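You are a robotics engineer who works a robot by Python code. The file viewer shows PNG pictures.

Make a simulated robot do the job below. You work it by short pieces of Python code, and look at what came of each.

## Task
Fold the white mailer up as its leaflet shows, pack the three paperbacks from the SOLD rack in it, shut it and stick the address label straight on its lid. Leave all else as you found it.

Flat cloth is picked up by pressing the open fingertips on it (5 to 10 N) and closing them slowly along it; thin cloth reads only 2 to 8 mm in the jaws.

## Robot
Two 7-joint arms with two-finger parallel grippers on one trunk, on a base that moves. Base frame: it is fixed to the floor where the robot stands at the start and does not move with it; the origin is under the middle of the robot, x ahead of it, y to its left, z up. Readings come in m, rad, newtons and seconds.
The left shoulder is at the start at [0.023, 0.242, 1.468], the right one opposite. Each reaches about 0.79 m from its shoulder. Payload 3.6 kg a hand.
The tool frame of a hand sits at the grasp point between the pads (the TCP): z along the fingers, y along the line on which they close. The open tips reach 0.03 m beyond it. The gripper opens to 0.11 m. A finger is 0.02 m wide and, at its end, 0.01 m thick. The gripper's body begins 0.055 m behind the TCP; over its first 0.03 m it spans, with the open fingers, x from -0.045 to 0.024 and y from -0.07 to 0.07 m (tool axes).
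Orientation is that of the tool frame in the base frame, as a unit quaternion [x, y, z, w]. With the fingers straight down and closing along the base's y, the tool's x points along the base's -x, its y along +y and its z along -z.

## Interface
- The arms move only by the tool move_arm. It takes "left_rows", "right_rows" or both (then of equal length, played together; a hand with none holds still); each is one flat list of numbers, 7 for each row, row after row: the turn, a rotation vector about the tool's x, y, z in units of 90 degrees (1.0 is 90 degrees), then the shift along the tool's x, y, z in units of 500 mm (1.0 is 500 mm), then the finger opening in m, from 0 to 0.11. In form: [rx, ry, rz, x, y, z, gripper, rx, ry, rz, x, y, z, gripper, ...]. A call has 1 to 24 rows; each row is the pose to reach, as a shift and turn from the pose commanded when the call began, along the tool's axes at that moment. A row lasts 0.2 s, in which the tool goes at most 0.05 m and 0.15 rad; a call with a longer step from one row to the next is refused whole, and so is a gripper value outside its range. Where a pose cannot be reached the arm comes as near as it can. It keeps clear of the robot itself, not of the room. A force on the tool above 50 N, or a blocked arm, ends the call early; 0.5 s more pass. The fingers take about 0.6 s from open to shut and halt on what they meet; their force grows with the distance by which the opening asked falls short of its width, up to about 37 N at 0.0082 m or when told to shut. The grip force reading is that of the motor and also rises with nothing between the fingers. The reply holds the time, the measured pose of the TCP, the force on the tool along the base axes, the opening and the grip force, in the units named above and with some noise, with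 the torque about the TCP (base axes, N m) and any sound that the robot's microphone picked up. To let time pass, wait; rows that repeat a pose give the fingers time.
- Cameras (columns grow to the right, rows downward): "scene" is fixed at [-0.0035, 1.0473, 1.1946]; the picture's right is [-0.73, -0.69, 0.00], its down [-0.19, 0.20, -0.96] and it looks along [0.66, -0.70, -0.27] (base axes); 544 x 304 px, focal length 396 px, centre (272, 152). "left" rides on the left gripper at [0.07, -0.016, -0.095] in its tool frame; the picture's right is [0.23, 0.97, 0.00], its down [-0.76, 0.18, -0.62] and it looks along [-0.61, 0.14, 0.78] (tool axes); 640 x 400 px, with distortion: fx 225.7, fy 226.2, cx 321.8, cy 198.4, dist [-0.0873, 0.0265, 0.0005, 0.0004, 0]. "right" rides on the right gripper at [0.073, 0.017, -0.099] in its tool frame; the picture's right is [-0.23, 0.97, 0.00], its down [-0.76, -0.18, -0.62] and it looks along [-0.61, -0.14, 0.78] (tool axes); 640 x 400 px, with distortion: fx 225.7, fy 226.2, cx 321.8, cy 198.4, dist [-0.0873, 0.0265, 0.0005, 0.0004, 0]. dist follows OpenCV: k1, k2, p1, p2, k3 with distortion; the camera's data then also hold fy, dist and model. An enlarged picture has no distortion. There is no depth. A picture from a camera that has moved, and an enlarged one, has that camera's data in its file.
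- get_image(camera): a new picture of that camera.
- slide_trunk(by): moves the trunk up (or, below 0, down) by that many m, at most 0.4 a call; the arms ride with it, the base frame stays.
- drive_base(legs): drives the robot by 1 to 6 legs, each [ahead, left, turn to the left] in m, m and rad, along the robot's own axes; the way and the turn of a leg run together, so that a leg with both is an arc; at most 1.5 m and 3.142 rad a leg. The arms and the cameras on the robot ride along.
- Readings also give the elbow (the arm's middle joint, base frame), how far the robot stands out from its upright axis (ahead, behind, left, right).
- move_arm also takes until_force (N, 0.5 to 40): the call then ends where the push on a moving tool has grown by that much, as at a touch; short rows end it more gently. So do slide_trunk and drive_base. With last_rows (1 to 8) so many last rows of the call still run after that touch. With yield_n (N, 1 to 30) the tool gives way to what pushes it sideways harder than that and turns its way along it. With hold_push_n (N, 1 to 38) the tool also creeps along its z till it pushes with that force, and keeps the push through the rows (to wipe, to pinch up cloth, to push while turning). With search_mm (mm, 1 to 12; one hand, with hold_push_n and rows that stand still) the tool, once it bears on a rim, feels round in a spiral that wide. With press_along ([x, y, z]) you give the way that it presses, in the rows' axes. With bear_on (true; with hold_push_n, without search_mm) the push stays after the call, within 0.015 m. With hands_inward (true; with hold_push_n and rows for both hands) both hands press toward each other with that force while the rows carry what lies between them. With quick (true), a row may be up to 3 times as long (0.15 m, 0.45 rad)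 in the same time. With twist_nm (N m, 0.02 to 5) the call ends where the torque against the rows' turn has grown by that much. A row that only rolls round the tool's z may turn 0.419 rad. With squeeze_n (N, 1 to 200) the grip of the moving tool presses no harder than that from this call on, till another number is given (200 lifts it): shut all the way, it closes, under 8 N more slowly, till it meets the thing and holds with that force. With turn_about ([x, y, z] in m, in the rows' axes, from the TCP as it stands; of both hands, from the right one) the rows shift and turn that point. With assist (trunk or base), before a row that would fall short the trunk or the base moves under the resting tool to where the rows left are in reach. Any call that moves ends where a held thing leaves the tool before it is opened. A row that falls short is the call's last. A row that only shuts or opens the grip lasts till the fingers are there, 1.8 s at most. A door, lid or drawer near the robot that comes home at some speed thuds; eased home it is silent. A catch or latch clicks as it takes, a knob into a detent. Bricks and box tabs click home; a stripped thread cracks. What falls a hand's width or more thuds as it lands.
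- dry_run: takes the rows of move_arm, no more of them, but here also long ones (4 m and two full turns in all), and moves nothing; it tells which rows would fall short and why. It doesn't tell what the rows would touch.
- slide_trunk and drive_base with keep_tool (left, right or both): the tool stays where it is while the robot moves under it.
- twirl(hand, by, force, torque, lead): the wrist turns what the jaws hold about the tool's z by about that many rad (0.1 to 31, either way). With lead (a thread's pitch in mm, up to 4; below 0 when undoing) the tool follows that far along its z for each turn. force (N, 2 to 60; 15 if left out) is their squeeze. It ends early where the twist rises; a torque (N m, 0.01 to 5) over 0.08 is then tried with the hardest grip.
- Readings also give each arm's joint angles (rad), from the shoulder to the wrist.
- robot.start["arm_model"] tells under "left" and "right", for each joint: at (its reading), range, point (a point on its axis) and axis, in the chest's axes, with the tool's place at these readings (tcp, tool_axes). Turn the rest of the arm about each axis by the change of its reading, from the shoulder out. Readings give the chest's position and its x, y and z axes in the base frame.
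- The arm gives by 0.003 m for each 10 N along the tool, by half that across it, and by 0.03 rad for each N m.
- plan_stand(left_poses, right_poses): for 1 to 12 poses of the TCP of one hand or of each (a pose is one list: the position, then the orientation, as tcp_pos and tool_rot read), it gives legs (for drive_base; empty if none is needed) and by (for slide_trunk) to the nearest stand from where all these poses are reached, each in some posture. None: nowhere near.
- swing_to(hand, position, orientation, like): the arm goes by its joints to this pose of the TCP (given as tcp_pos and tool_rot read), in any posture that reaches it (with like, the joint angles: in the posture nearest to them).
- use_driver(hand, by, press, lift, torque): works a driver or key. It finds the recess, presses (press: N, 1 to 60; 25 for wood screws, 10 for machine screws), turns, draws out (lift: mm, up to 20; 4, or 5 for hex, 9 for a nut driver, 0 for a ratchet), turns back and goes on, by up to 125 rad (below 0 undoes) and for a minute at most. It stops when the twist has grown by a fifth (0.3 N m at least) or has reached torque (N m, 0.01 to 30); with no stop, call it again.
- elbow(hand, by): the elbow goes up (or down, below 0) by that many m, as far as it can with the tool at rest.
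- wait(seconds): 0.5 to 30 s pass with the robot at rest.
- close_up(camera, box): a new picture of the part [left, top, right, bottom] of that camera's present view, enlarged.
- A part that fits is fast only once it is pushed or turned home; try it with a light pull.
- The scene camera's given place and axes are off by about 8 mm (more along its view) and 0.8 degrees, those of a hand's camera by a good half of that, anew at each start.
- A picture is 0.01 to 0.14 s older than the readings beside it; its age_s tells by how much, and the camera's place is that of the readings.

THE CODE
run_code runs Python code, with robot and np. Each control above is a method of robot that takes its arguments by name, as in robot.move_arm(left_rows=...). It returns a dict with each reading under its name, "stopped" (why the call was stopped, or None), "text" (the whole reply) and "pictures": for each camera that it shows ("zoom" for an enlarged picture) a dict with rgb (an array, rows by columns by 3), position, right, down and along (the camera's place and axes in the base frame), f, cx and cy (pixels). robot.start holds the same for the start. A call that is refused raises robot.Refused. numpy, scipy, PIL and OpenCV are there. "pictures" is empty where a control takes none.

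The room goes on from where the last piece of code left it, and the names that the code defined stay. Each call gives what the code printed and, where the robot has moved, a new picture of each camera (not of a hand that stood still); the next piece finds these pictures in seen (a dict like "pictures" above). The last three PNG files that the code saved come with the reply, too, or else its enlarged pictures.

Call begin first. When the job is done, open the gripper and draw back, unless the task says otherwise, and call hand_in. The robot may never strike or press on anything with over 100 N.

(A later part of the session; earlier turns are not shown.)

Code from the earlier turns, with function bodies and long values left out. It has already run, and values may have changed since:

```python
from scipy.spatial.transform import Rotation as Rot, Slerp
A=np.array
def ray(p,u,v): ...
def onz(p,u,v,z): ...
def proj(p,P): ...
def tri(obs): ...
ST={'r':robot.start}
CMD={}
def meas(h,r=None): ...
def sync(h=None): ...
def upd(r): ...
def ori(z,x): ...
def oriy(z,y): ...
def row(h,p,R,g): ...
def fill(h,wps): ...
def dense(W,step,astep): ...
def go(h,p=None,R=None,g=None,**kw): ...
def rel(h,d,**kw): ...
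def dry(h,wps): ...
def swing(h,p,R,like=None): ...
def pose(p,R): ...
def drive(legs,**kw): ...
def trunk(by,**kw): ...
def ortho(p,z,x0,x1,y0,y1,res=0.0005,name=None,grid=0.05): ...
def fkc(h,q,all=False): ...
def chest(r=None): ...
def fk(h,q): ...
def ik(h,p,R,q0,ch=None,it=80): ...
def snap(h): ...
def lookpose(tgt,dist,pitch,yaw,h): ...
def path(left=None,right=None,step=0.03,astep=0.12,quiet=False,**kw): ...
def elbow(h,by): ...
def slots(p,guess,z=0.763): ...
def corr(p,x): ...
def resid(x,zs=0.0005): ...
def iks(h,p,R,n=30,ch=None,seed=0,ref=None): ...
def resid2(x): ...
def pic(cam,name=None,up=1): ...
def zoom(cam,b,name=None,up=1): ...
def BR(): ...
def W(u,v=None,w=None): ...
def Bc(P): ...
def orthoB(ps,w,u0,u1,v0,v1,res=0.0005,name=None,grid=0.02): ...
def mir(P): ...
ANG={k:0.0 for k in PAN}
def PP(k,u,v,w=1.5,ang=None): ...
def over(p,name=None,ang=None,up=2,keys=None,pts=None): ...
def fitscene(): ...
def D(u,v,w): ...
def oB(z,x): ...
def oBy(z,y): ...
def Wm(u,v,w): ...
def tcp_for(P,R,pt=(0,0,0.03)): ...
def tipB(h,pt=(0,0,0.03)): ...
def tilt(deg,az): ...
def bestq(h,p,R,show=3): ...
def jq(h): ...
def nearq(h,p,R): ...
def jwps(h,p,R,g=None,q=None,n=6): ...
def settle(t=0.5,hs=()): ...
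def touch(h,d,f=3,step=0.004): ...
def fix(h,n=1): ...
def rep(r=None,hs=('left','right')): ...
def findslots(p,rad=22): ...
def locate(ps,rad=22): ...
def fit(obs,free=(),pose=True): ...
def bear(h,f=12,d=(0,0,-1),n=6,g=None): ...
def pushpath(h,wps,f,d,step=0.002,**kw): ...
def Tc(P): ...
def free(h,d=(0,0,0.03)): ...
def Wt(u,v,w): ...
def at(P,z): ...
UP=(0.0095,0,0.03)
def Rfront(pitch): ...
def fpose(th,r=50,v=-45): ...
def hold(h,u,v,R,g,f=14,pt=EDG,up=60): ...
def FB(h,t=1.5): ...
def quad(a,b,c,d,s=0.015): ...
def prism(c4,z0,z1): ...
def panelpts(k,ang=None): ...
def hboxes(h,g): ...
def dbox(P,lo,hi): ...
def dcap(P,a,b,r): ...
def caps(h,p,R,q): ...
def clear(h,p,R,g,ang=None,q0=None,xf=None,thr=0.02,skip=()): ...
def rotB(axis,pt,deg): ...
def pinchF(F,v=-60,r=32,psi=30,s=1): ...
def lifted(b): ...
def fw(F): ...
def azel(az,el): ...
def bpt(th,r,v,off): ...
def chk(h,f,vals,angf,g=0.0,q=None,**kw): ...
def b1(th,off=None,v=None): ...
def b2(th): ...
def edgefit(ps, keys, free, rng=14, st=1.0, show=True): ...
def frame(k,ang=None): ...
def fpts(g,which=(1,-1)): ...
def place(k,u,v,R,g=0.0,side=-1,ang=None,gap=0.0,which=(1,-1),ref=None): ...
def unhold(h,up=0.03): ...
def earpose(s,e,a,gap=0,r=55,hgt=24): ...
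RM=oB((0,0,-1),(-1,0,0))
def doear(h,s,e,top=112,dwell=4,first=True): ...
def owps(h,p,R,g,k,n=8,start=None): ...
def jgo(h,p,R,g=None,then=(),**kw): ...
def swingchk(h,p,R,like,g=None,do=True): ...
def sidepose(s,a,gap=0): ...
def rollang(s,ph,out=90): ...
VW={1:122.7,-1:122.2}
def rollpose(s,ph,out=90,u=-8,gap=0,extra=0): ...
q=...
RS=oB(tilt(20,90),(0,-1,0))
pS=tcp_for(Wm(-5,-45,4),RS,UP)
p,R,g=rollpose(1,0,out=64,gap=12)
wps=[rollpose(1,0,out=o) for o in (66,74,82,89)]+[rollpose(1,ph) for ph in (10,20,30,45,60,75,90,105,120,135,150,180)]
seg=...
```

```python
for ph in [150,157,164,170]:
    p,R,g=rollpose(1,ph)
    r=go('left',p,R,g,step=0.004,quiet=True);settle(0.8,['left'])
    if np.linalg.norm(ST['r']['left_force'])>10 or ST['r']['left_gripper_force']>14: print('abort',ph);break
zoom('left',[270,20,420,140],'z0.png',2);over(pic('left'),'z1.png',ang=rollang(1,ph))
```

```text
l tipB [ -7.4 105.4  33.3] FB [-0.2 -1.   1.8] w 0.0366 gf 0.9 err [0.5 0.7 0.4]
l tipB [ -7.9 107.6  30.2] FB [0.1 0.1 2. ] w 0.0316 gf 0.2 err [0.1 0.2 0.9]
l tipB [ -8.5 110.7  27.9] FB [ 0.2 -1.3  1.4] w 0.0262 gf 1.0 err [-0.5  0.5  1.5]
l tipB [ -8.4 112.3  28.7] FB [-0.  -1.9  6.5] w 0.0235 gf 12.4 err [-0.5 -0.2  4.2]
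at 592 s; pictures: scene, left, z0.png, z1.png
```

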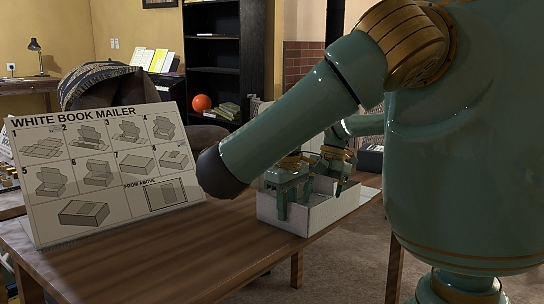

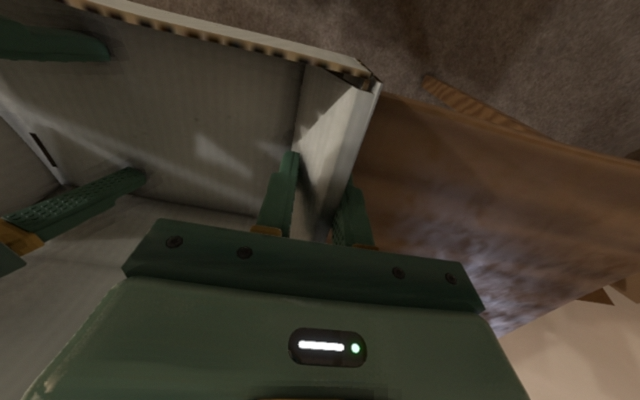

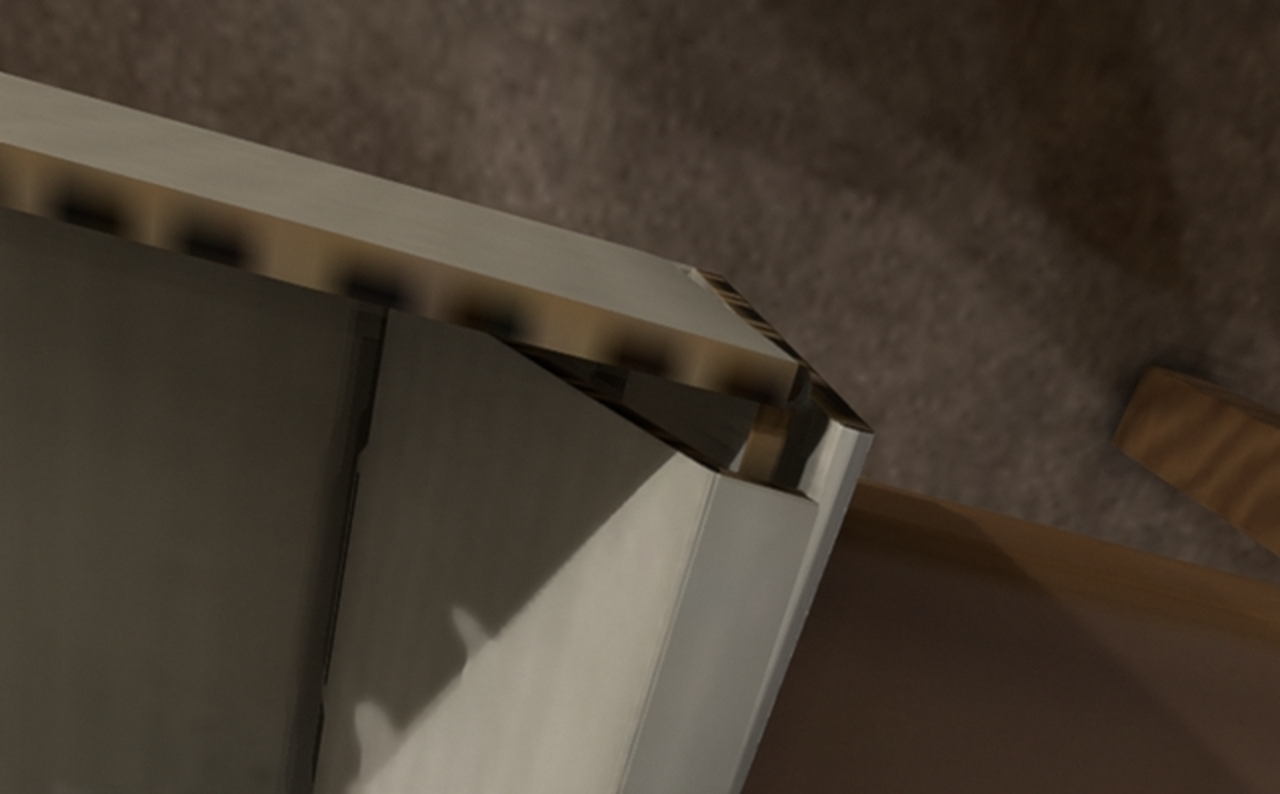

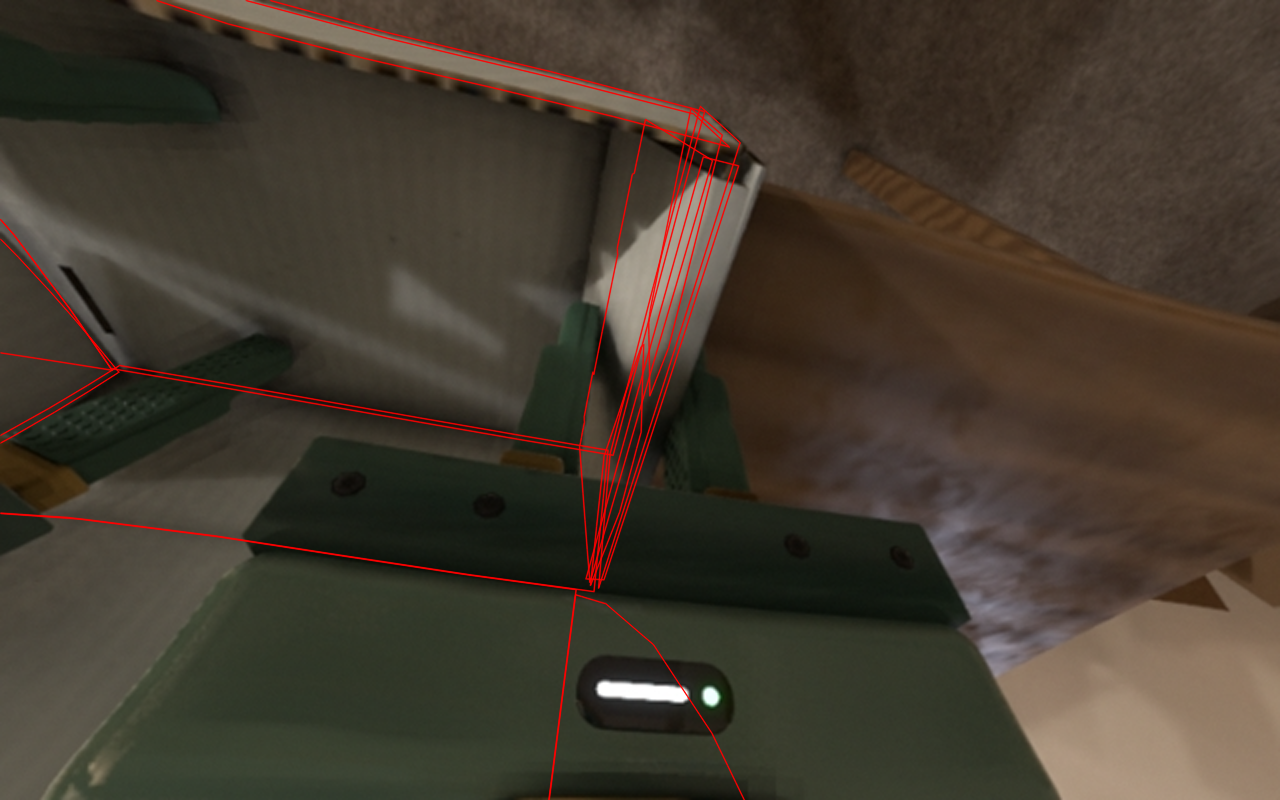

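```python
def sq(h,s,g,w,u=-8,**kw):
    R=oB((0,0,-1),(-1,0,0));r=go(h,tcp_for(Wm(u,s*(VW[s]+0.5-max(g,0.011)*500),w),R),R,g,step=0.002,**kw);return r
for g,w in [(0.0205,29.5),(0.017,30.5),(0.0135,31),(0.010,31)]:
    r=sq('left',1,g,w);settle(0.8,['left'])
    if np.linalg.norm(ST['r']['left_force'])>14 or ST['r']['left_gripper_force']>27: print('abort',g);break
zoom('left',[270,20,420,140],'z0.png',2)
```

```text
l tipB [ -8.4 112.4  28.7] FB [ 2.2 -5.2 -5.5] w 0.0232 gf 12.5 err [-0.5 -0.1 -0.8]
l tipB [ -8.4 112.5  28.7] FB [ 1.4 -5.4 -4.7] w 0.0231 gf 12.5 err [-0.5 -0.  -0.8]
l tipB [ -8.5 114.2  28.7] FB [ 1.3 -7.5 -5.1] w 0.0206 gf 14.8 err [-0.6 -0.1 -1.8]
l tipB [ -8.5 114.1  28.7] FB [ 0.7 -4.8 -5. ] w 0.0203 gf 13.7 err [-0.6 -0.2 -1.8]
l tipB [ -8.5 116.   29.2] FB [ 0.6 -5.6 -2.4] w 0.0169 gf 17.5 err [-0.5 -0.  -1.8]
l tipB [ -8.5 116.1  29.2] FB [ 2.1 -6.3 -3.7] w 0.0169 gf 17.6 err [-0.5  0.1 -1.8]
l tipB [ -8.1 115.2  32.2] FB [ 0.6 -4.6 -1.2] w 0.0135 gf 20.3 err [-0.  -1.9  1.2]
l tipB [ -8.1 115.4  32.3] FB [-1.8 -3.3 -0.8] w 0.0136 gf 15.1 err [-0.  -2.   1.3]
at 598 s; pictures: scene, left, z0.png
```

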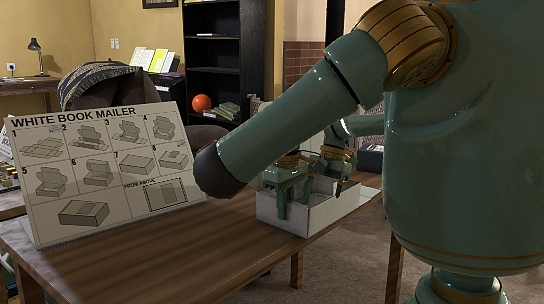

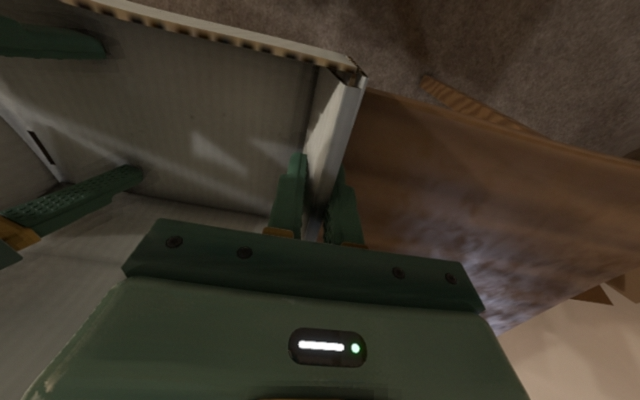

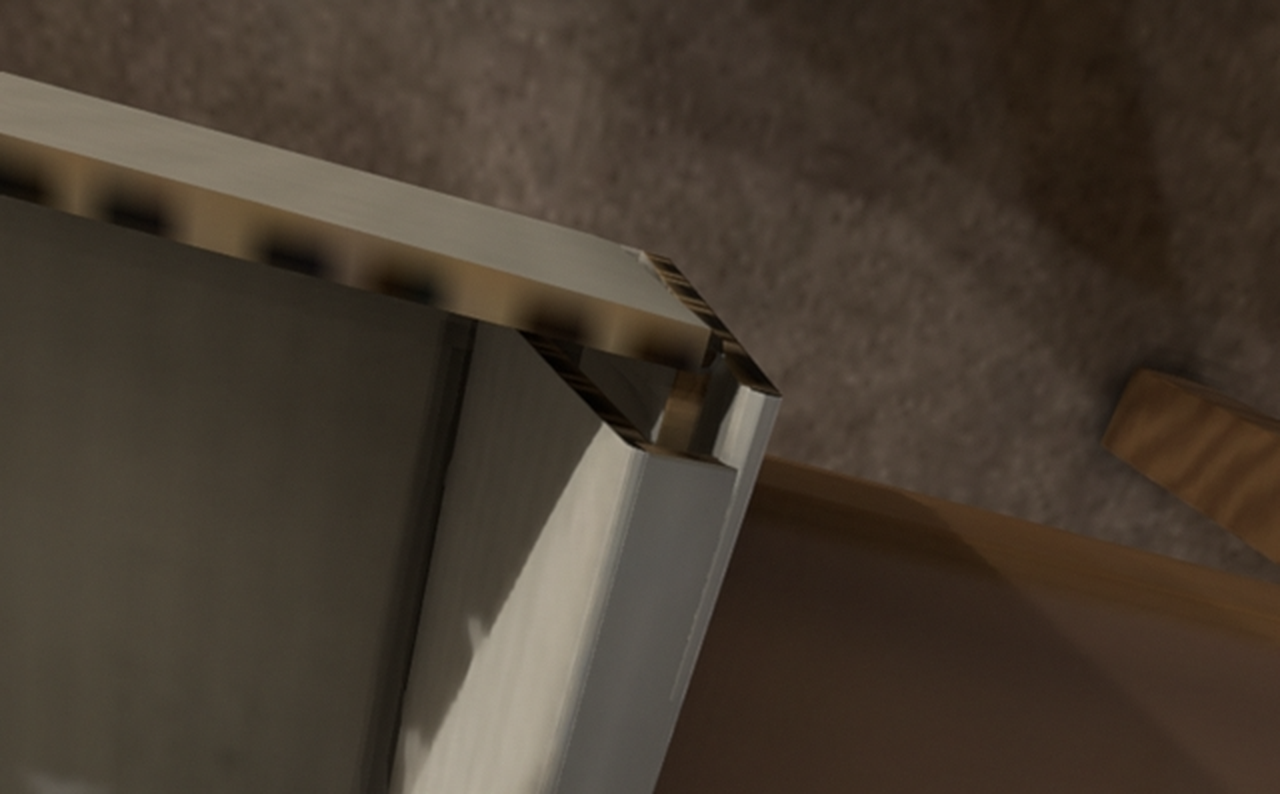

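```python
Rv=oB((0,0,-1),(-1,0,0))
for g in [0.0068,0.0035]:
    r=go('left',tcp_for(Wm(-8,117,32),Rv),Rv,g,step=0.002);settle(0.8,['left'])
    if np.linalg.norm(ST['r']['left_force'])>14: print('abort',g);break
print(ST['r']['text'])
zoom('left',[270,20,420,140],'z0.png',2)
```

```text
l tipB [ -8.5 119.4  31.7] FB [-0.5  1.7 -1.8] w 0.0093 gf 9.3 err [-0.7  2.2 -0.3]
l tipB [ -8.5 119.4  31.7] FB [-0.9  2.7 -2.4] w 0.0093 gf 9.3 err [-0.7  2.2 -0.3]
l tipB [ -8.5 119.2  31.7] FB [-2.3  2.7 -3.1] w 0.0089 gf 20.7 err [-0.7  2.  -0.3]
l tipB [ -8.5 119.2  31.7] FB [-1.7  2.1 -2.6] w 0.0089 gf 20.7 err [-0.7  2.  -0.3]
time_s: 600.8
left_tcp_pos: [0.5739, 0.4002, 0.8217]
left_tool_rot: [-0.026, 1.0, 0.003, 0.001]
left_force: [-1.8, 2.0, -2.6]
left_mean force: [-1.25, 3.0, -2.23]
left_ft_torque: [0.07, 0.01, 0.19]
left_grip_width: 0.0089
left_gripper_force: 20.7
left_joint angles: [0.927, 0.562, -1.269, 1.988, 1.613, -2.075, 2.04]
left_elbow: [0.4726, 0.6698, 1.0004]
right_tcp_pos: [0.5889, 0.236, 0.7942]
right_tool_rot: [0.715, -0.677, -0.129, -0.122]
right_force: [-1.0, -1.5, 28.6]
right_mean force: [-1.48, -1.38, 28.57]
right_still pressing with: 28
right_ft_torque: [-0.01, 0.23, 0.04]
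right_grip_width: 0.0848
right_gripper_force: 0.1
right_joint angles: [0.888, 0.532, -1.279, 1.838, 1.445, -1.491, -0.017]
right_elbow: [0.47, -0.093, 0.9856]
trunk travel left (down, up): [-0.306, 0.457]
robot x, y, heading: [0.1934, 0.2852, -0.0]
stands out: [0.45, 0.296, 0.452, 0.442]
chest position: [0.2478, 0.2849, 1.1931]
chest axes: [[0.99, 0.0001, -0.141], [-0.0002, 1.0, -0.0004], [0.141, 0.0004, 0.99]]
at 601 s; pictures: scene, left, z0.png
```

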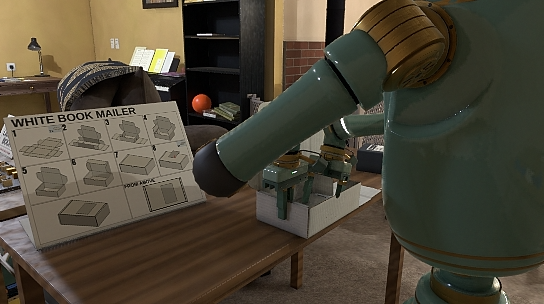

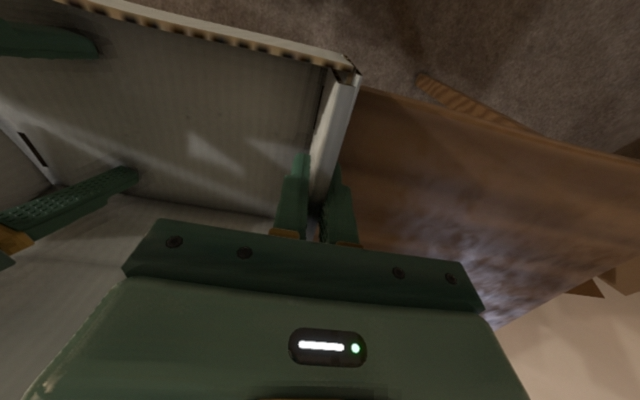

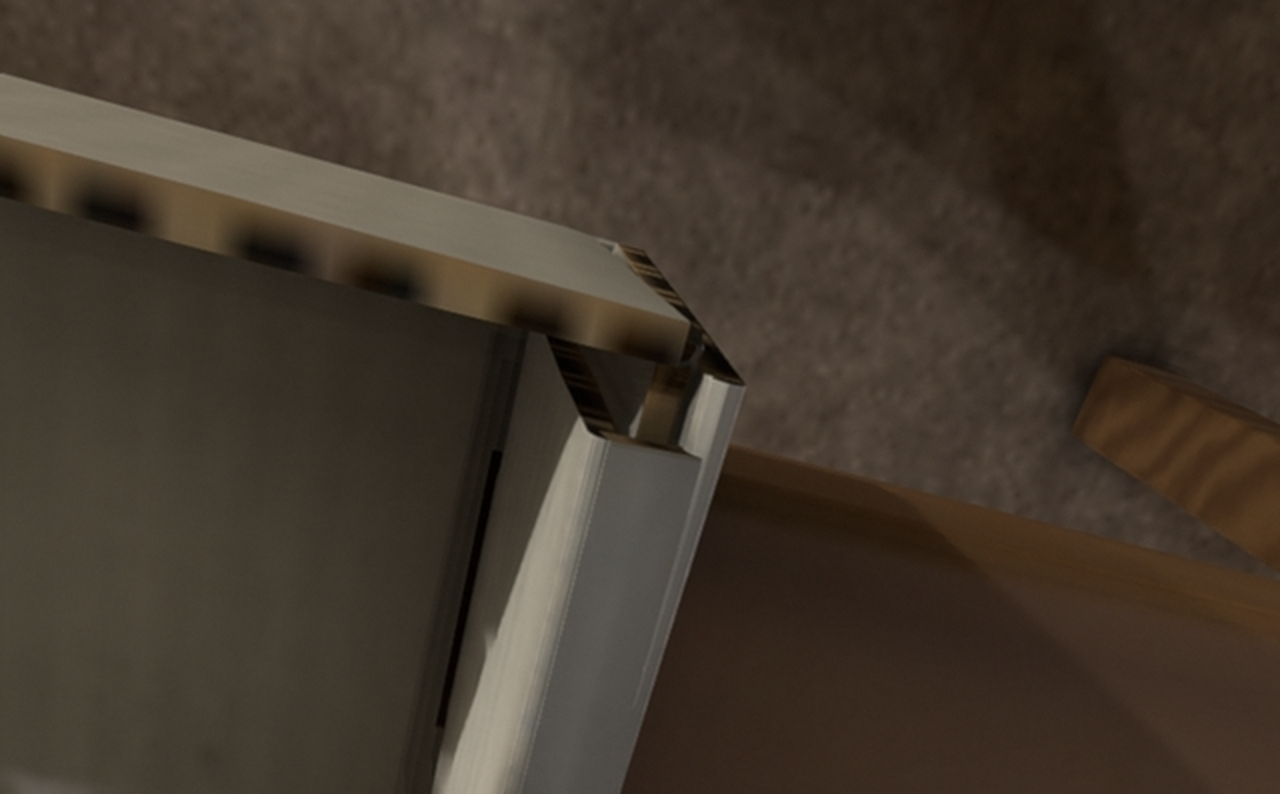

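```python
LOG=[]
def upd(r):
    ST['r']=r
    for l in r['text'].split('\n'):
        if any(w in l.lower() for w in ['click','sound','thud','crack','heard','microphone']): LOG.append((r['time_s'],l));print('SOUND',l)
    return r
go('left',tcp_for(Wm(-8,118.5,31),Rv),quiet=True);settle(5,['left'])
go('left',g=0.04,quiet=True);settle(1.5,['left'])
zoom('left',[270,20,420,140],'z0.png',2)
free('left',(0,0,0.09));go('left',Wm(-10,110,170),g=0.11,quiet=True);settle()
ANG.update(sL=90,tL=90,iL=90,eFL=90,eBL=90)
over(pic('left'),'z1.png');zoom('scene',[240,150,350,250],'z2.png',2)
```

```text
l tipB [ -8.4 119.5  31.7] FB [-2.2 -0.3 -1.6] w 0.0088 gf 21.3 err [-0.5  0.9  0.7]
SOUND heard: click, click
l tipB [ -8.3 119.7  31.4] FB [0.3 0.7 0. ] w 0.0397 gf 0.1 err [-0.4  1.1  0.4]
at 611 s; pictures: scene, left, z0.png, z1.png, z2.png
```

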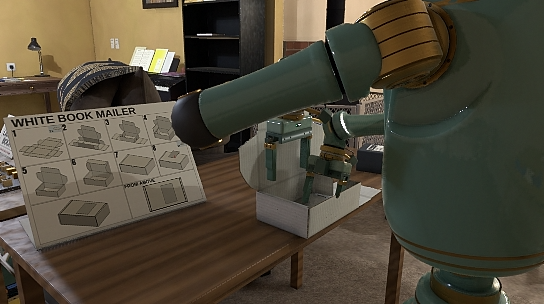

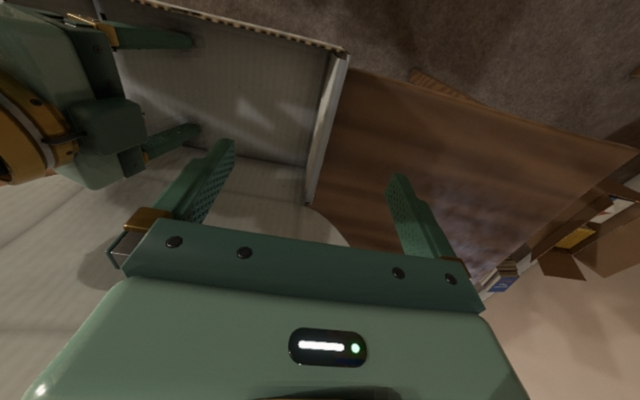

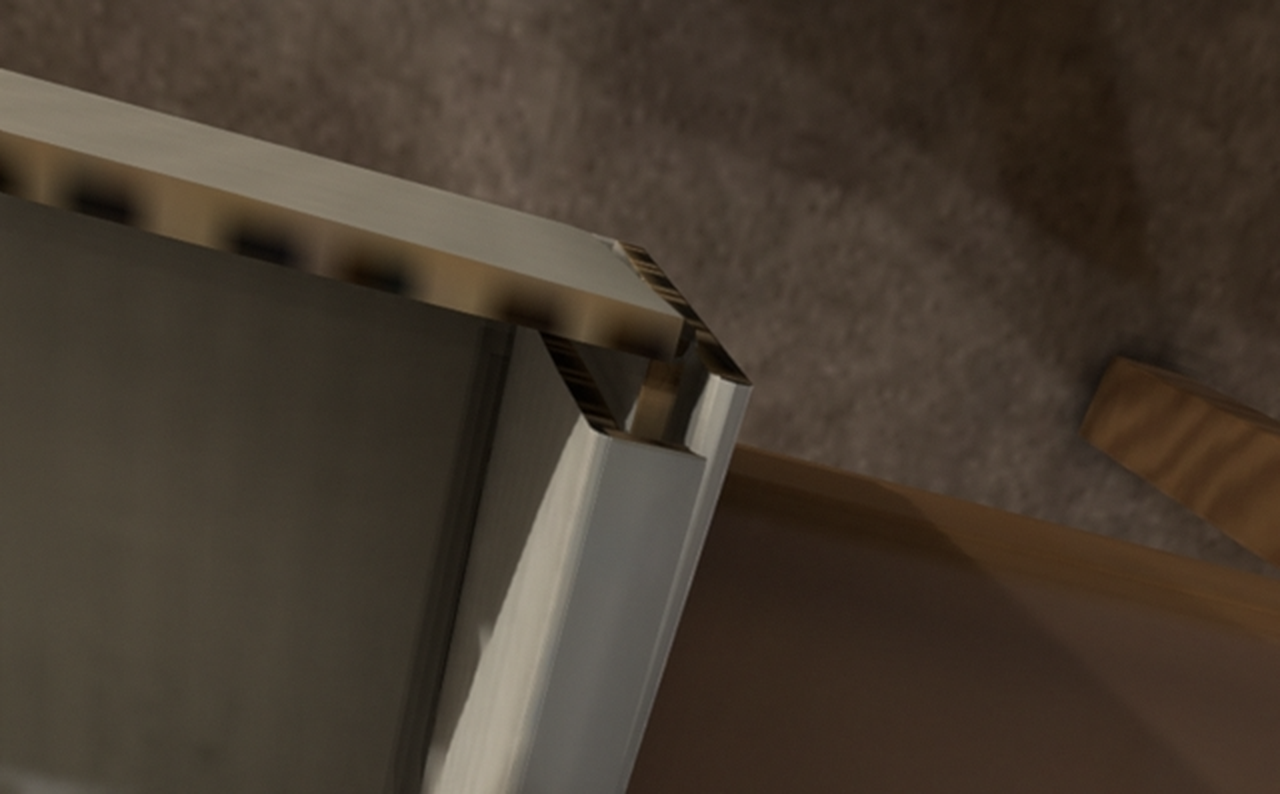

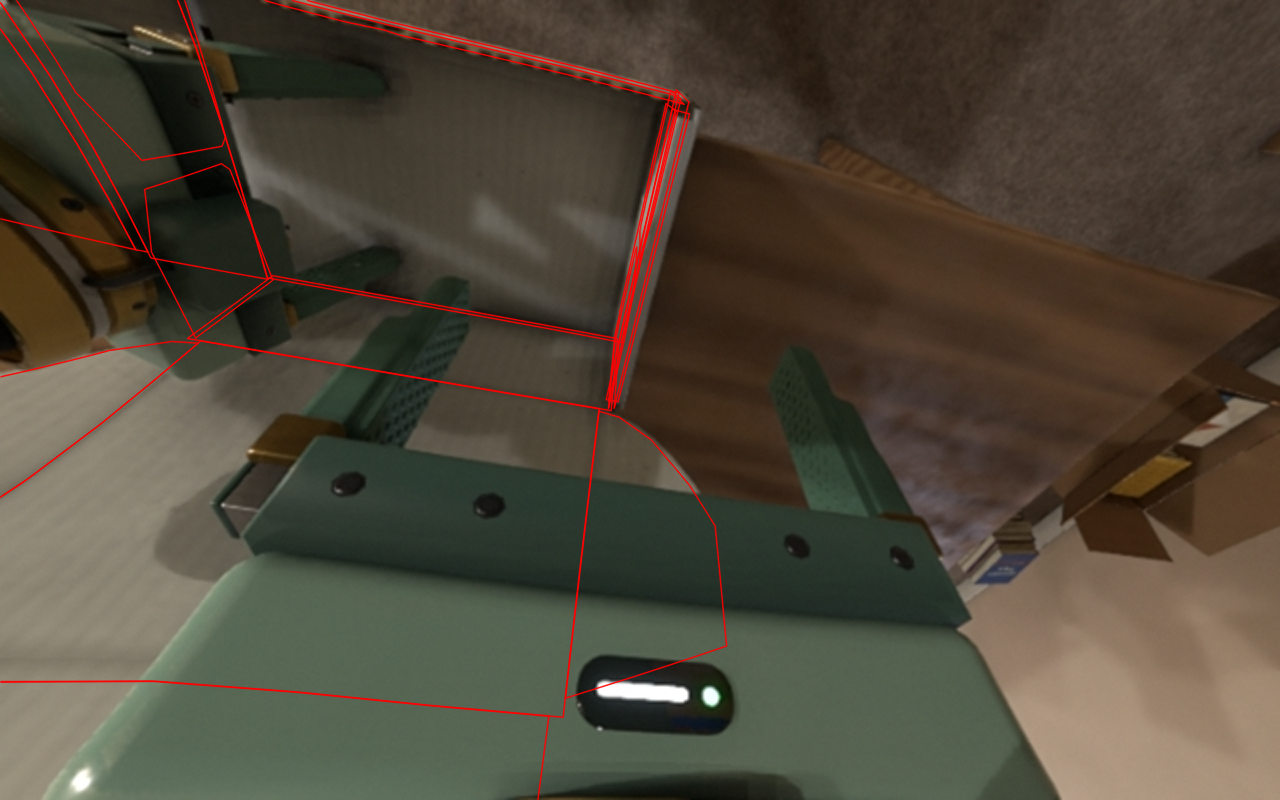

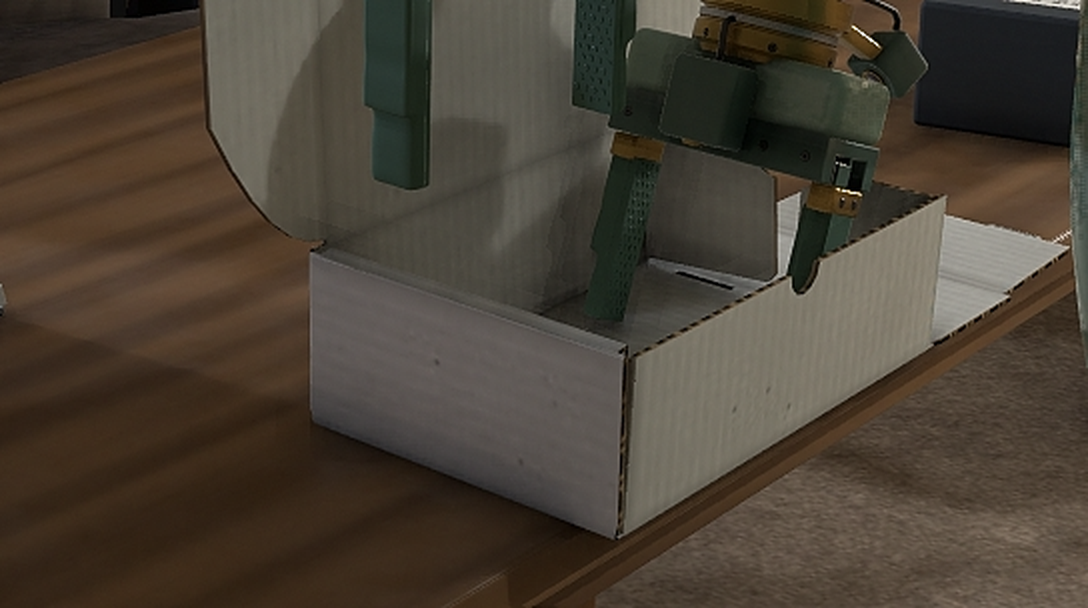

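```python
ANG.update(F=90,B=88.5)
VW={1:123.7,-1:123.2}
unhold('right',0.025)
go('right',CMD['right'][0]+D(0,0,0.11),quiet=True)
go('right',Wm(-30,-220,165),g=0.0,quiet=True)
RSl=oB(tilt(15,-90),(0,1,0));pS=tcp_for(Wm(-3,42,4),RSl,UP)
print(clear('left',pS,RSl,0.085,q0=nearq('left',pS,RSl)))
go('left',Wm(-15,40,150),quiet=True);settle()
locate([pic('left'),pic('right'),zoom('scene',[280,160,390,240])])
jgo('left',tcp_for(Wm(-12,42,115),RSl,UP),RSl,0.085,quiet=True)
hold('left',-3,42,RSl,0.085,28,pt=UP,up=70)
over(pic('right'),'z0.png')
p,R=sidepose(-1,0,gap=6);print([Tc(c) for c in p+R.apply([[x,y,0.03] for x in(-.01,.01) for y in (-.01,.01)])])
pre=(p+D(-0.026,-0.008,0.0),R);pre2=(p+D(-0.026,-0.008,0.065),R)
for k in (0,1): print(dry('right',owps('right',*pre2,0,k,6)+[pre,(p,R)]+[sidepose(-1,a) for a in range(0,91,10)]))
chk('right',lambda a:sidepose(-1,a),[0,12,24,35,45,60,75,90],lambda a:{'sR':a},q=nearq('right',*pre2),skip=('sR',))
```

```text
r tipB [ -2.2 -36.1   7.5] FB [-0.4  0.1  0.9] w 0.0848 gf 0.0 err [0. 0. 0.]
(array([ 0.855 ,  0.447 , -1.2513,  1.852 ,  1.3965, -1.6874,  0.2319]), ['f+~base:3', 'f-~base:3', 'body~F:17'])
left {2: array([-0.7,  2. ]), 3: array([-1.6,  1.8])}
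right {}
scene {2: array([2.6, 1.4])}
BOX [0.5889 0.2835 0.76  ] 2.94
l tipB [-2.3 32.9  4.8] FB [-1.8  4.6 26.8] w 0.085 gf 0.6 err [0. 0. 0.]
[array([-22.9, -91. , -29.7]), array([ -12.9, -108.3,  -29.7]), array([-18.4, -88.4, -10.3]), array([  -8.4, -105.7,  -10.3])]
every row is in reach
right hand would fall short: row 5 (row 5: joint 4 at its end (1 is at the shoulder); short by 0.01 m and 2.426 rad; another posture of the arm reaches the last pose; with assist the robot looks for a place from which the rows are in reach)
r 0 [ 0.38  1.03 -1.61  1.88 -1.33 -1.   -0.59] [ 0.31 -0.21  1.01] ['f+~tR:2']
r 12 [ 0.39  1.06 -1.62  1.91 -1.37 -1.   -0.56] [ 0.31 -0.22  1.02] []
r 24 [ 0.43  1.09 -1.64  1.94 -1.44 -0.96 -0.53] [ 0.31 -0.22  1.03] []
r 35 [ 0.6   1.17 -1.7   1.95 -1.66 -0.72 -0.4 ] [ 0.33 -0.23  1.06] []
r 45 [ 0.8   1.19 -1.8   1.94 -1.98 -0.55 -0.15] [ 0.35 -0.24  1.07] []
r 60 [ 1.19  1.12 -2.08  1.85 -2.48 -0.55  0.42] [ 0.4  -0.23  1.1 ] []
r 75 [ 1.43  0.98 -2.26  1.74 -2.69 -0.67  0.74] [ 0.45 -0.2   1.12] []
r 90 [ 1.53  0.86 -2.33  1.67 -2.75 -0.74  0.87] [ 0.48 -0.18  1.13] ['f-~eFR:3', 'f+~eBR:2', 'lim[ 1.53  0.86 -2.33  1.67 -2.75 -0.74  0.87]']
at 628 s; pictures: scene, right, left, z0.png
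```

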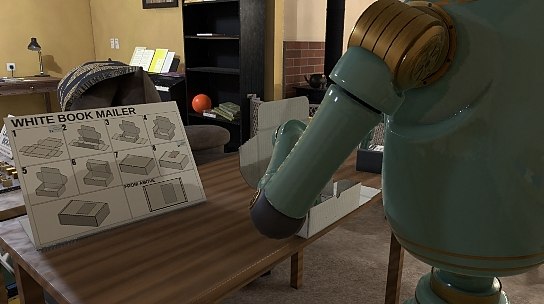

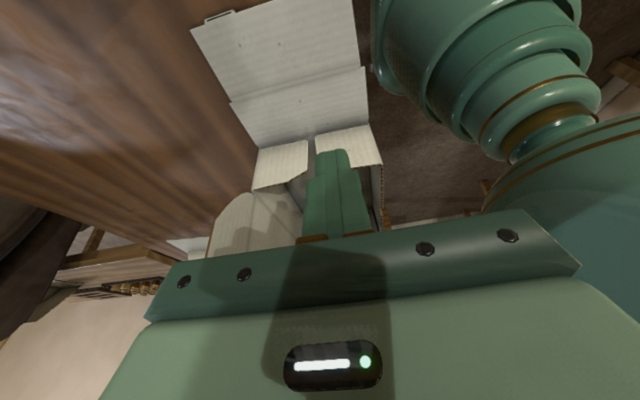

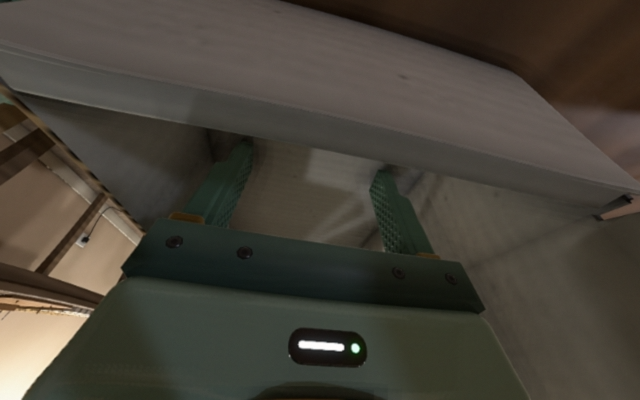

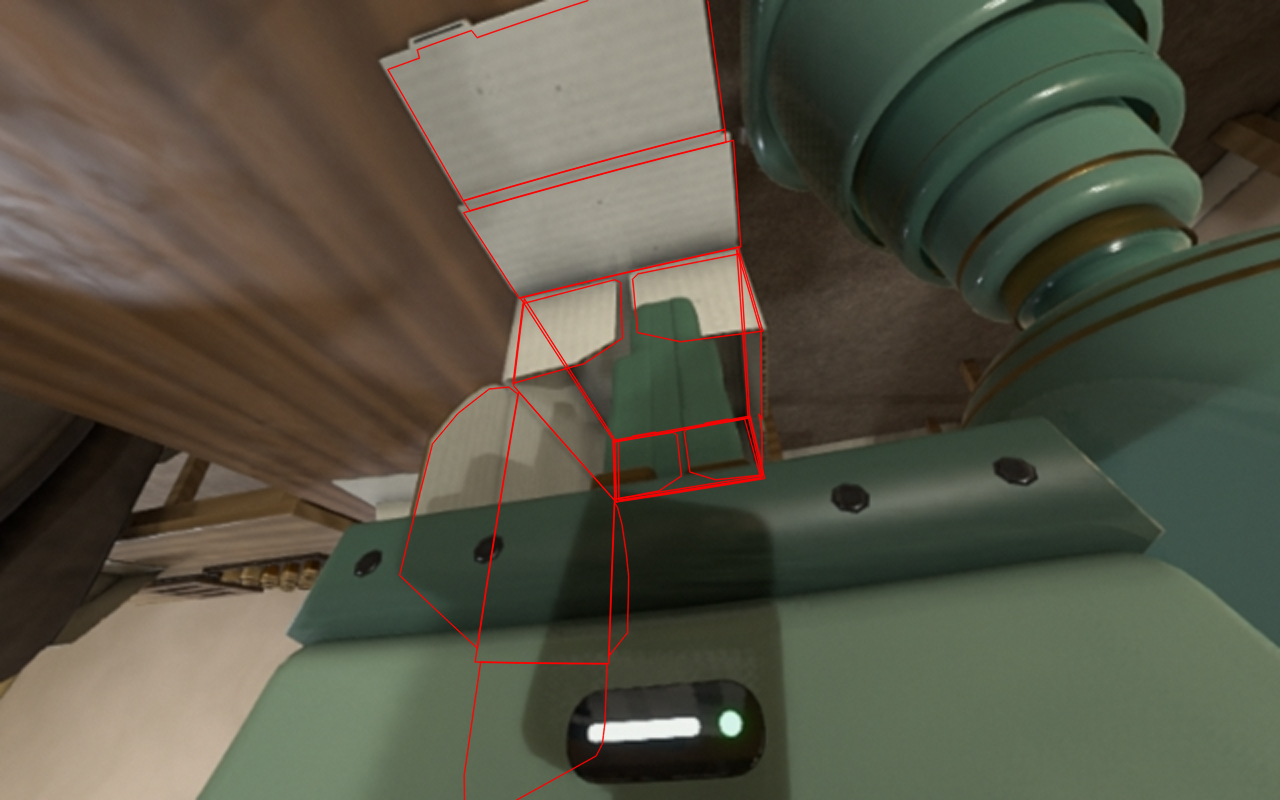

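```python
wps=[sidepose(-1,a) for a in [0,6,12,18,24,30,37,45,52,60,68,75,82,88]]
jgo('right',pre2[0]+[0,0,0.05],R,0.0,then=[pre,(p,R)]+wps[::2]);path(right=[pre2,pre,(p,R)],step=0.014);settle(0.5,['right'])
over(pic('right'),'z0.png')
for seg in (wps[:3],wps[3:6],wps[6:10],wps[10:]):
    r=path(right=seg,step=0.01,astep=0.07)
    if r['bad'] or np.linalg.norm(r['right_force'])>9: print('abort');break
else:
    touch('right',D(0,0.008,0),3.5,0.002);print(tipB('right',UP));settle(5,['left','right'])
over(pic('right'),'z2.png',ang={'sR':90});print(jq('right'))
```

```text
Traceback (most recent call last):
  File "code80", line 2, in <module>
    jgo('right',pre2[0]+[0,0,0.05],R,0.0,then=[pre,(p,R)]+wps[::2]);path(right=[pre2,pre,(p,R)],step=0.014);settle(0.5,['right'])
    ~~~^^^^^^^^^^^^^^^^^^^^^^^^^^^^^^^^^^^^^^^^^^^^^^^^^^^^^^^^^^^^
  File "code65", line 16, in jgo
    raise Exception(str(msg))
Exception: ['right hand would fall short: row 5 (row 5: joint 4 at its end (1 is at the shoulder); short by 0.015 m and 0.314 rad; another posture of the arm reaches the last pose; with assist the robot looks for a place from which the rows are in reach)', 'right hand would fall short: row 7, 8, 9 (row 7: joint 4 at its end (1 is at the shoulder); short by 0.008 m and 2.862 rad; another posture of the arm reaches the last pose; with assist the robot looks for a place from which the rows are in reach)']
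at 628 s; pictures: scene
```

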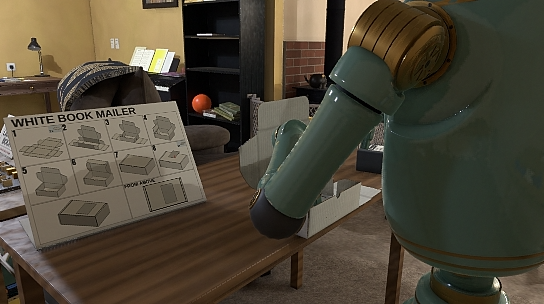

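```python
def chkw(h,w,g=None,ang=None,thr=0.02):
    q=jq(h);bad=[]
    for i,x in enumerate(fill(h,w)):
        q,o=clear(h,x[0],x[1],x[2],q0=q,ang=ang,thr=thr);o=[s for s in o if not s.startswith('lim')]
        if o: bad.append((i,o))
    print('chkw',bad);return not bad
w=owps('right',*pre2,0,0,6)
if chkw('right',w) and 'every row' in dry('right',w+[pre,(p,R)]):
    r=path(right=w,step=0.04,astep=0.14);assert not r['bad']
    path(right=[pre,(p,R)],step=0.014);settle(0.5,['right'])
    over(pic('right'),'z0.png');print(dry('right',wps))
    for seg in (wps[:3],wps[3:6],wps[6:10],wps[10:]):
        r=path(right=seg,step=0.01,astep=0.07)
        if r['bad'] or np.linalg.norm(r['right_force'])>9: print('abort');break
    else:
        touch('right',D(0,0.008,0),3.5,0.002);print(tipB('right',UP));settle(5,['left','right'])
    over(pic('right'),'z2.png',ang={'sR':90});print(jq('right'))
```

```text
chkw []
r tipB [ -97.7 -184.7   47. ] FB [-0.2  0.3  0.4] w 0.0 gf 29.4 err [-1.8  1.2  1.9]
r tipB [ -70.7 -178.9  -19.5] FB [-0.  -0.4  0. ] w 0.0 gf 28.7 err [-0.7 -0.9  0.4]
r tipB [ -70.7 -178.7  -19.5] FB [0.3 0.4 0.7] w 0.0 gf 29.2 err [-0.7 -0.8  0.4]
every row is in reach
r tipB [ -70.8 -180.2    1.2] FB [-0.6 -0.2 -1.9] w 0.0 gf 29.1 err [-0.7 -1.5  0.9]
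r tipB [ -66.2 -177.    18.7] FB [-2.9 -0.4 -2.6] w 0.0 gf 28.6 err [-1.9 -1.5  1.5]
r tipB [ -33.2 -159.3   44. ] FB [-1.2 -2.4  0.1] w 0.0 gf 28.7 err [-1.1 -2.4  1.5]
r tipB [  -7.8 -131.1   55.3] FB [-0.3 -1.1 -0.9] w 0.0 gf 29.0 err [-1.3 -3.2  2. ]
r tipB [  -6.9 -127.    53.4] FB [-0.1 -1.4 -0.2] w 0.0 gf 28.5 err [0. 0. 0.]
[  -6.9 -123.    62.1]
l tipB [-2.2 32.6  4.7] FB [-1.   4.2 28.3] w 0.085 gf 0.6 err [ 0.2 -0.3 -0.1]
r tipB [  -6.9 -126.6   53.6] FB [ 0.9 -0.6 -0.8] w 0.0 gf 29.3 err [0.  0.4 0.2]
[ 1.51   0.894 -2.292  1.702 -2.796 -0.714  0.887]
at 649 s; pictures: scene, right, z0.png, z2.png
```

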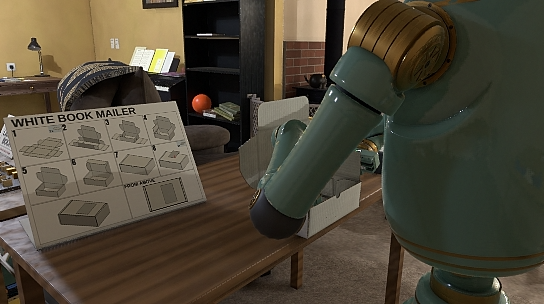

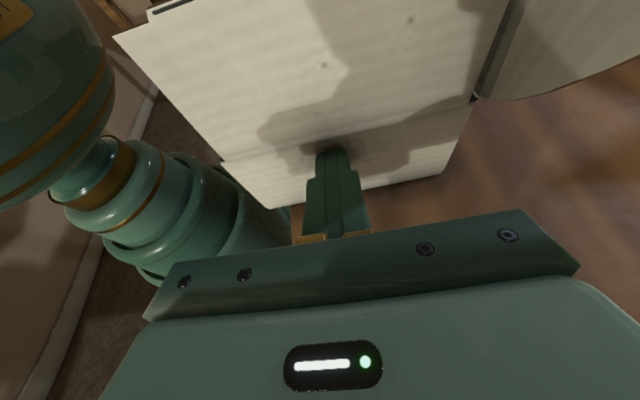

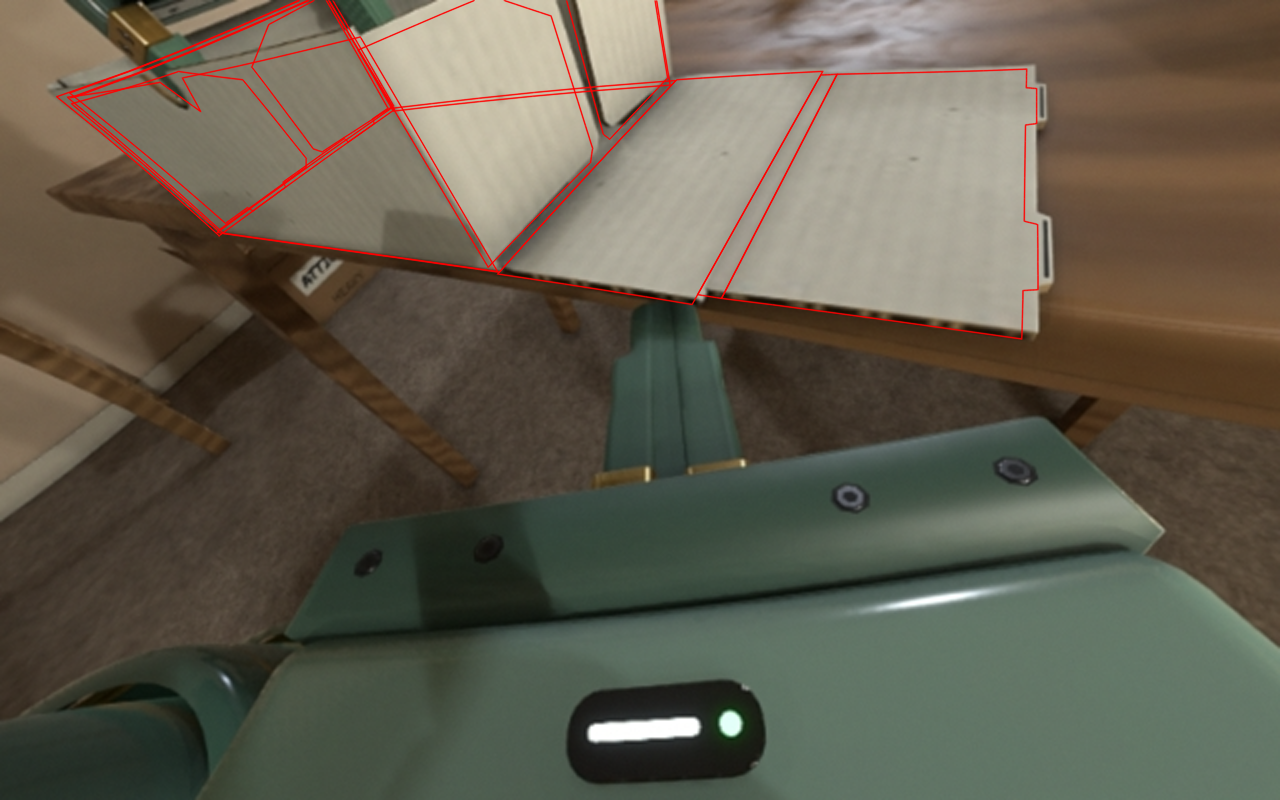

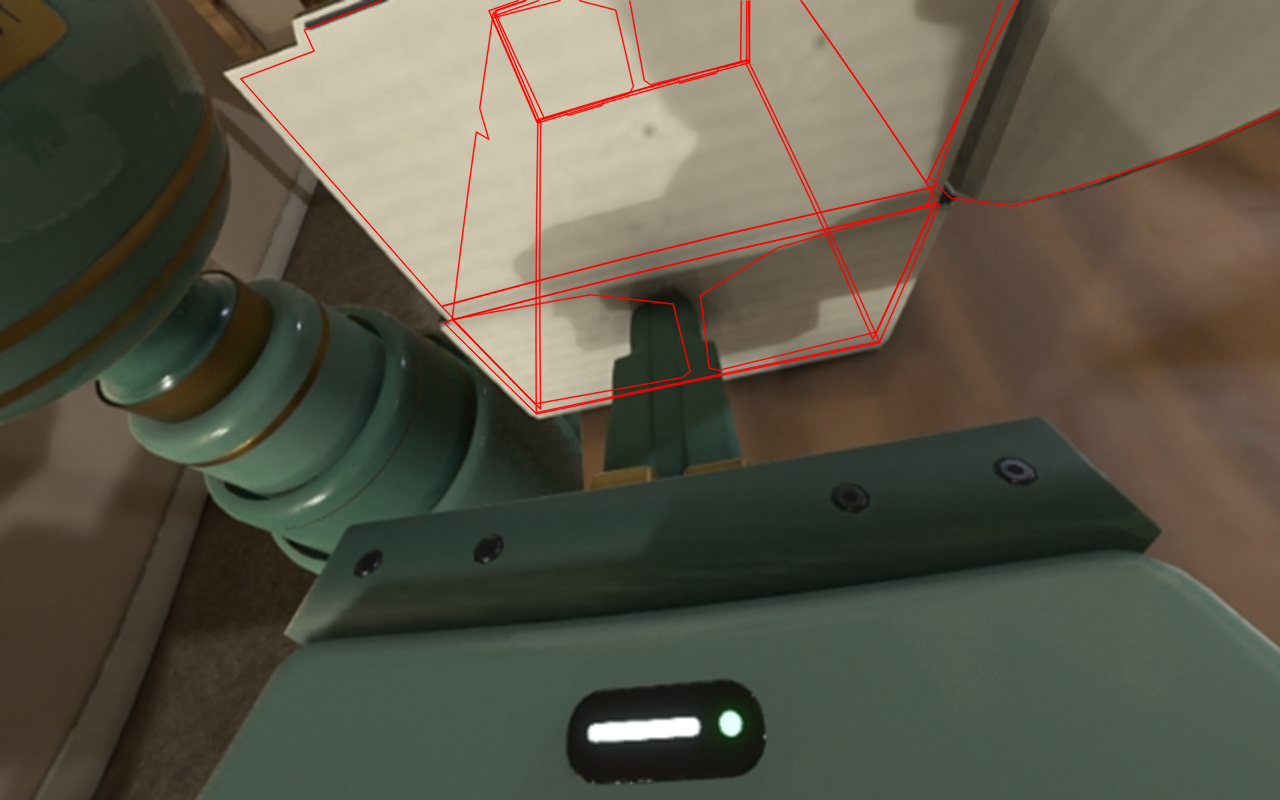

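```python
ANG['sR']=66
go('right',CMD['right'][0]+D(0,-0.07,0.03),step=0.015,quiet=True)
go('right',Wm(-10,-300,170),quiet=True)
p,R,g=rollpose(-1,0,out=64,gap=12)
pa=p+D(0.01,-0.05,0.06)
print(ik('right',pa,R,[0.27,0.93,-0.51,1.99,2.11,-1.15,0.7]))
swingchk('right',pa,R,[0.6,0.93,-0.9,1.99,2.11,-1.0,0.7])
wps=[rollpose(-1,0,out=o) for o in (66,74,82,89)]+[rollpose(-1,ph) for ph in (10,20,30,45,60,75,90,105,120,135,150,180)]
print(dry('right',[(p,R,g)]+wps))
q=None
for ph in [0,45,90,135,180]:
    q,o=clear('right',*rollpose(-1,ph),ang=rollang(-1,ph),q0=q,skip=('iR','sR'));print(ph,q.round(2),o)
```

```text
r tipB [  -6.4 -266.2  150.8] FB [-0.6  0.3  0.4] w 0.0 gf 28.5 err [0. 0. 0.]
  >> ['right hand out of reach, approached as far as the arm can: row 4 (row 4: joint 3, 5 at its end (1 is at the shoulder); short by 0.01 m and 0.017 rad)']
(array([ 0.4051,  1.0998, -0.4389,  1.6764,  2.6201, -1.5759,  0.5133]), np.float64(9.451431767966142e-05))
swing range [ 0.6  -0.25  0.82] [0.8  0.02 1.09] [(np.float64(0.7), ['f+~printer:-1', 'f-~printer:-2', 'F+~printer:-4', 'F-~printer:-0', 'body~printer:19']), (np.float64(0.8), ['F+~printer:-7', 'F-~printer:-5', 'body~printer:31']), (np.float64(0.9), ['body~printer:25'])]
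Traceback (most recent call last):
  File "code82", line 7, in <module>
    swingchk('right',pa,R,[0.6,0.93,-0.9,1.99,2.11,-1.0,0.7])
    ~~~~~~~~^^^^^^^^^^^^^^^^^^^^^^^^^^^^^^^^^^^^^^^^^^^^^^^^^
  File "code66", line 10, in swingchk
    if do: raise Exception('swing not clear')
           ^^^^^^^^^^^^^^^^^^^^^^^^^^^^^^^^^^
Exception: swing not clear
at 652 s; pictures: scene, right
```

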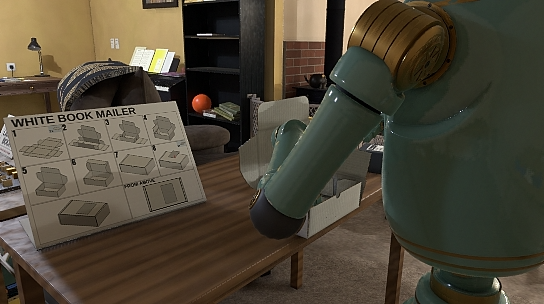

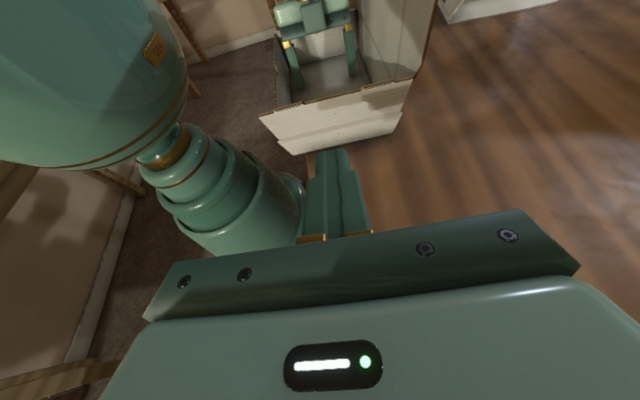

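```python
def swingq(h,q,**kw):
    p,R,_=fk(h,A(q));return swingchk(h,p,Rot.from_matrix(R),q,**kw)
print(jq('right'))
q1=[1.6,1.45,-1.9,1.8,-2.6,-0.35,0.9];q2=[1.5,1.45,-1.7,1.8,2.3,-0.45,0.7]
print(fk('right',A(q1))[0],fk('right',A(q2))[0])
swingq('right',q1);swingq('right',q2)
jgo('right',p+D(0.0,-0.03,0.03),R,g,then=[(p,R,g)]+[rollpose(-1,0,out=o) for o in (66,89)]+[rollpose(-1,ph) for ph in (20,45,70,90,120,150,180)]) if chkw('right',owps('right',p+D(0.0,-0.03,0.03),R,g,0)) else None
print(jq('right'))
```

```text
[ 1.951  1.206 -2.536  1.676 -2.88  -1.187  1.255]
[ 0.7322 -0.0843  1.0053] [ 0.7181 -0.0942  0.971 ]
swing range [ 0.6  -0.08  0.92] [ 0.73 -0.    1.01] []
r tipB [ 146.7 -359.3  238.5] FB [ 0.6  0.2 -0.2] w 0.0 gf 29.2 err [-1.7 -0.9  0.6]
[1.648, 1.456, -1.941, 1.805, -2.62, -0.353, 0.923]
swing range [ 0.72 -0.19  0.95] [ 0.78 -0.08  1.04] []
r tipB [ 129.4 -368.6  192.2] FB [-0.1  0.   0.6] w 0.0 gf 28.5 err [ 0.1 -0.6  1.7]
[1.389, 1.452, -1.58, 1.806, 2.257, -0.459, 0.74]
chkw []
r tipB [  -9.1 -245.3  113. ] FB [-0.1  1.5  0.9] w 0.072 gf 0.1 err [-1.2  1.2 -0.4]
[ 1.124  1.274 -1.524  1.707  2.861 -1.145  0.045]
at 661 s; pictures: scene, right
```

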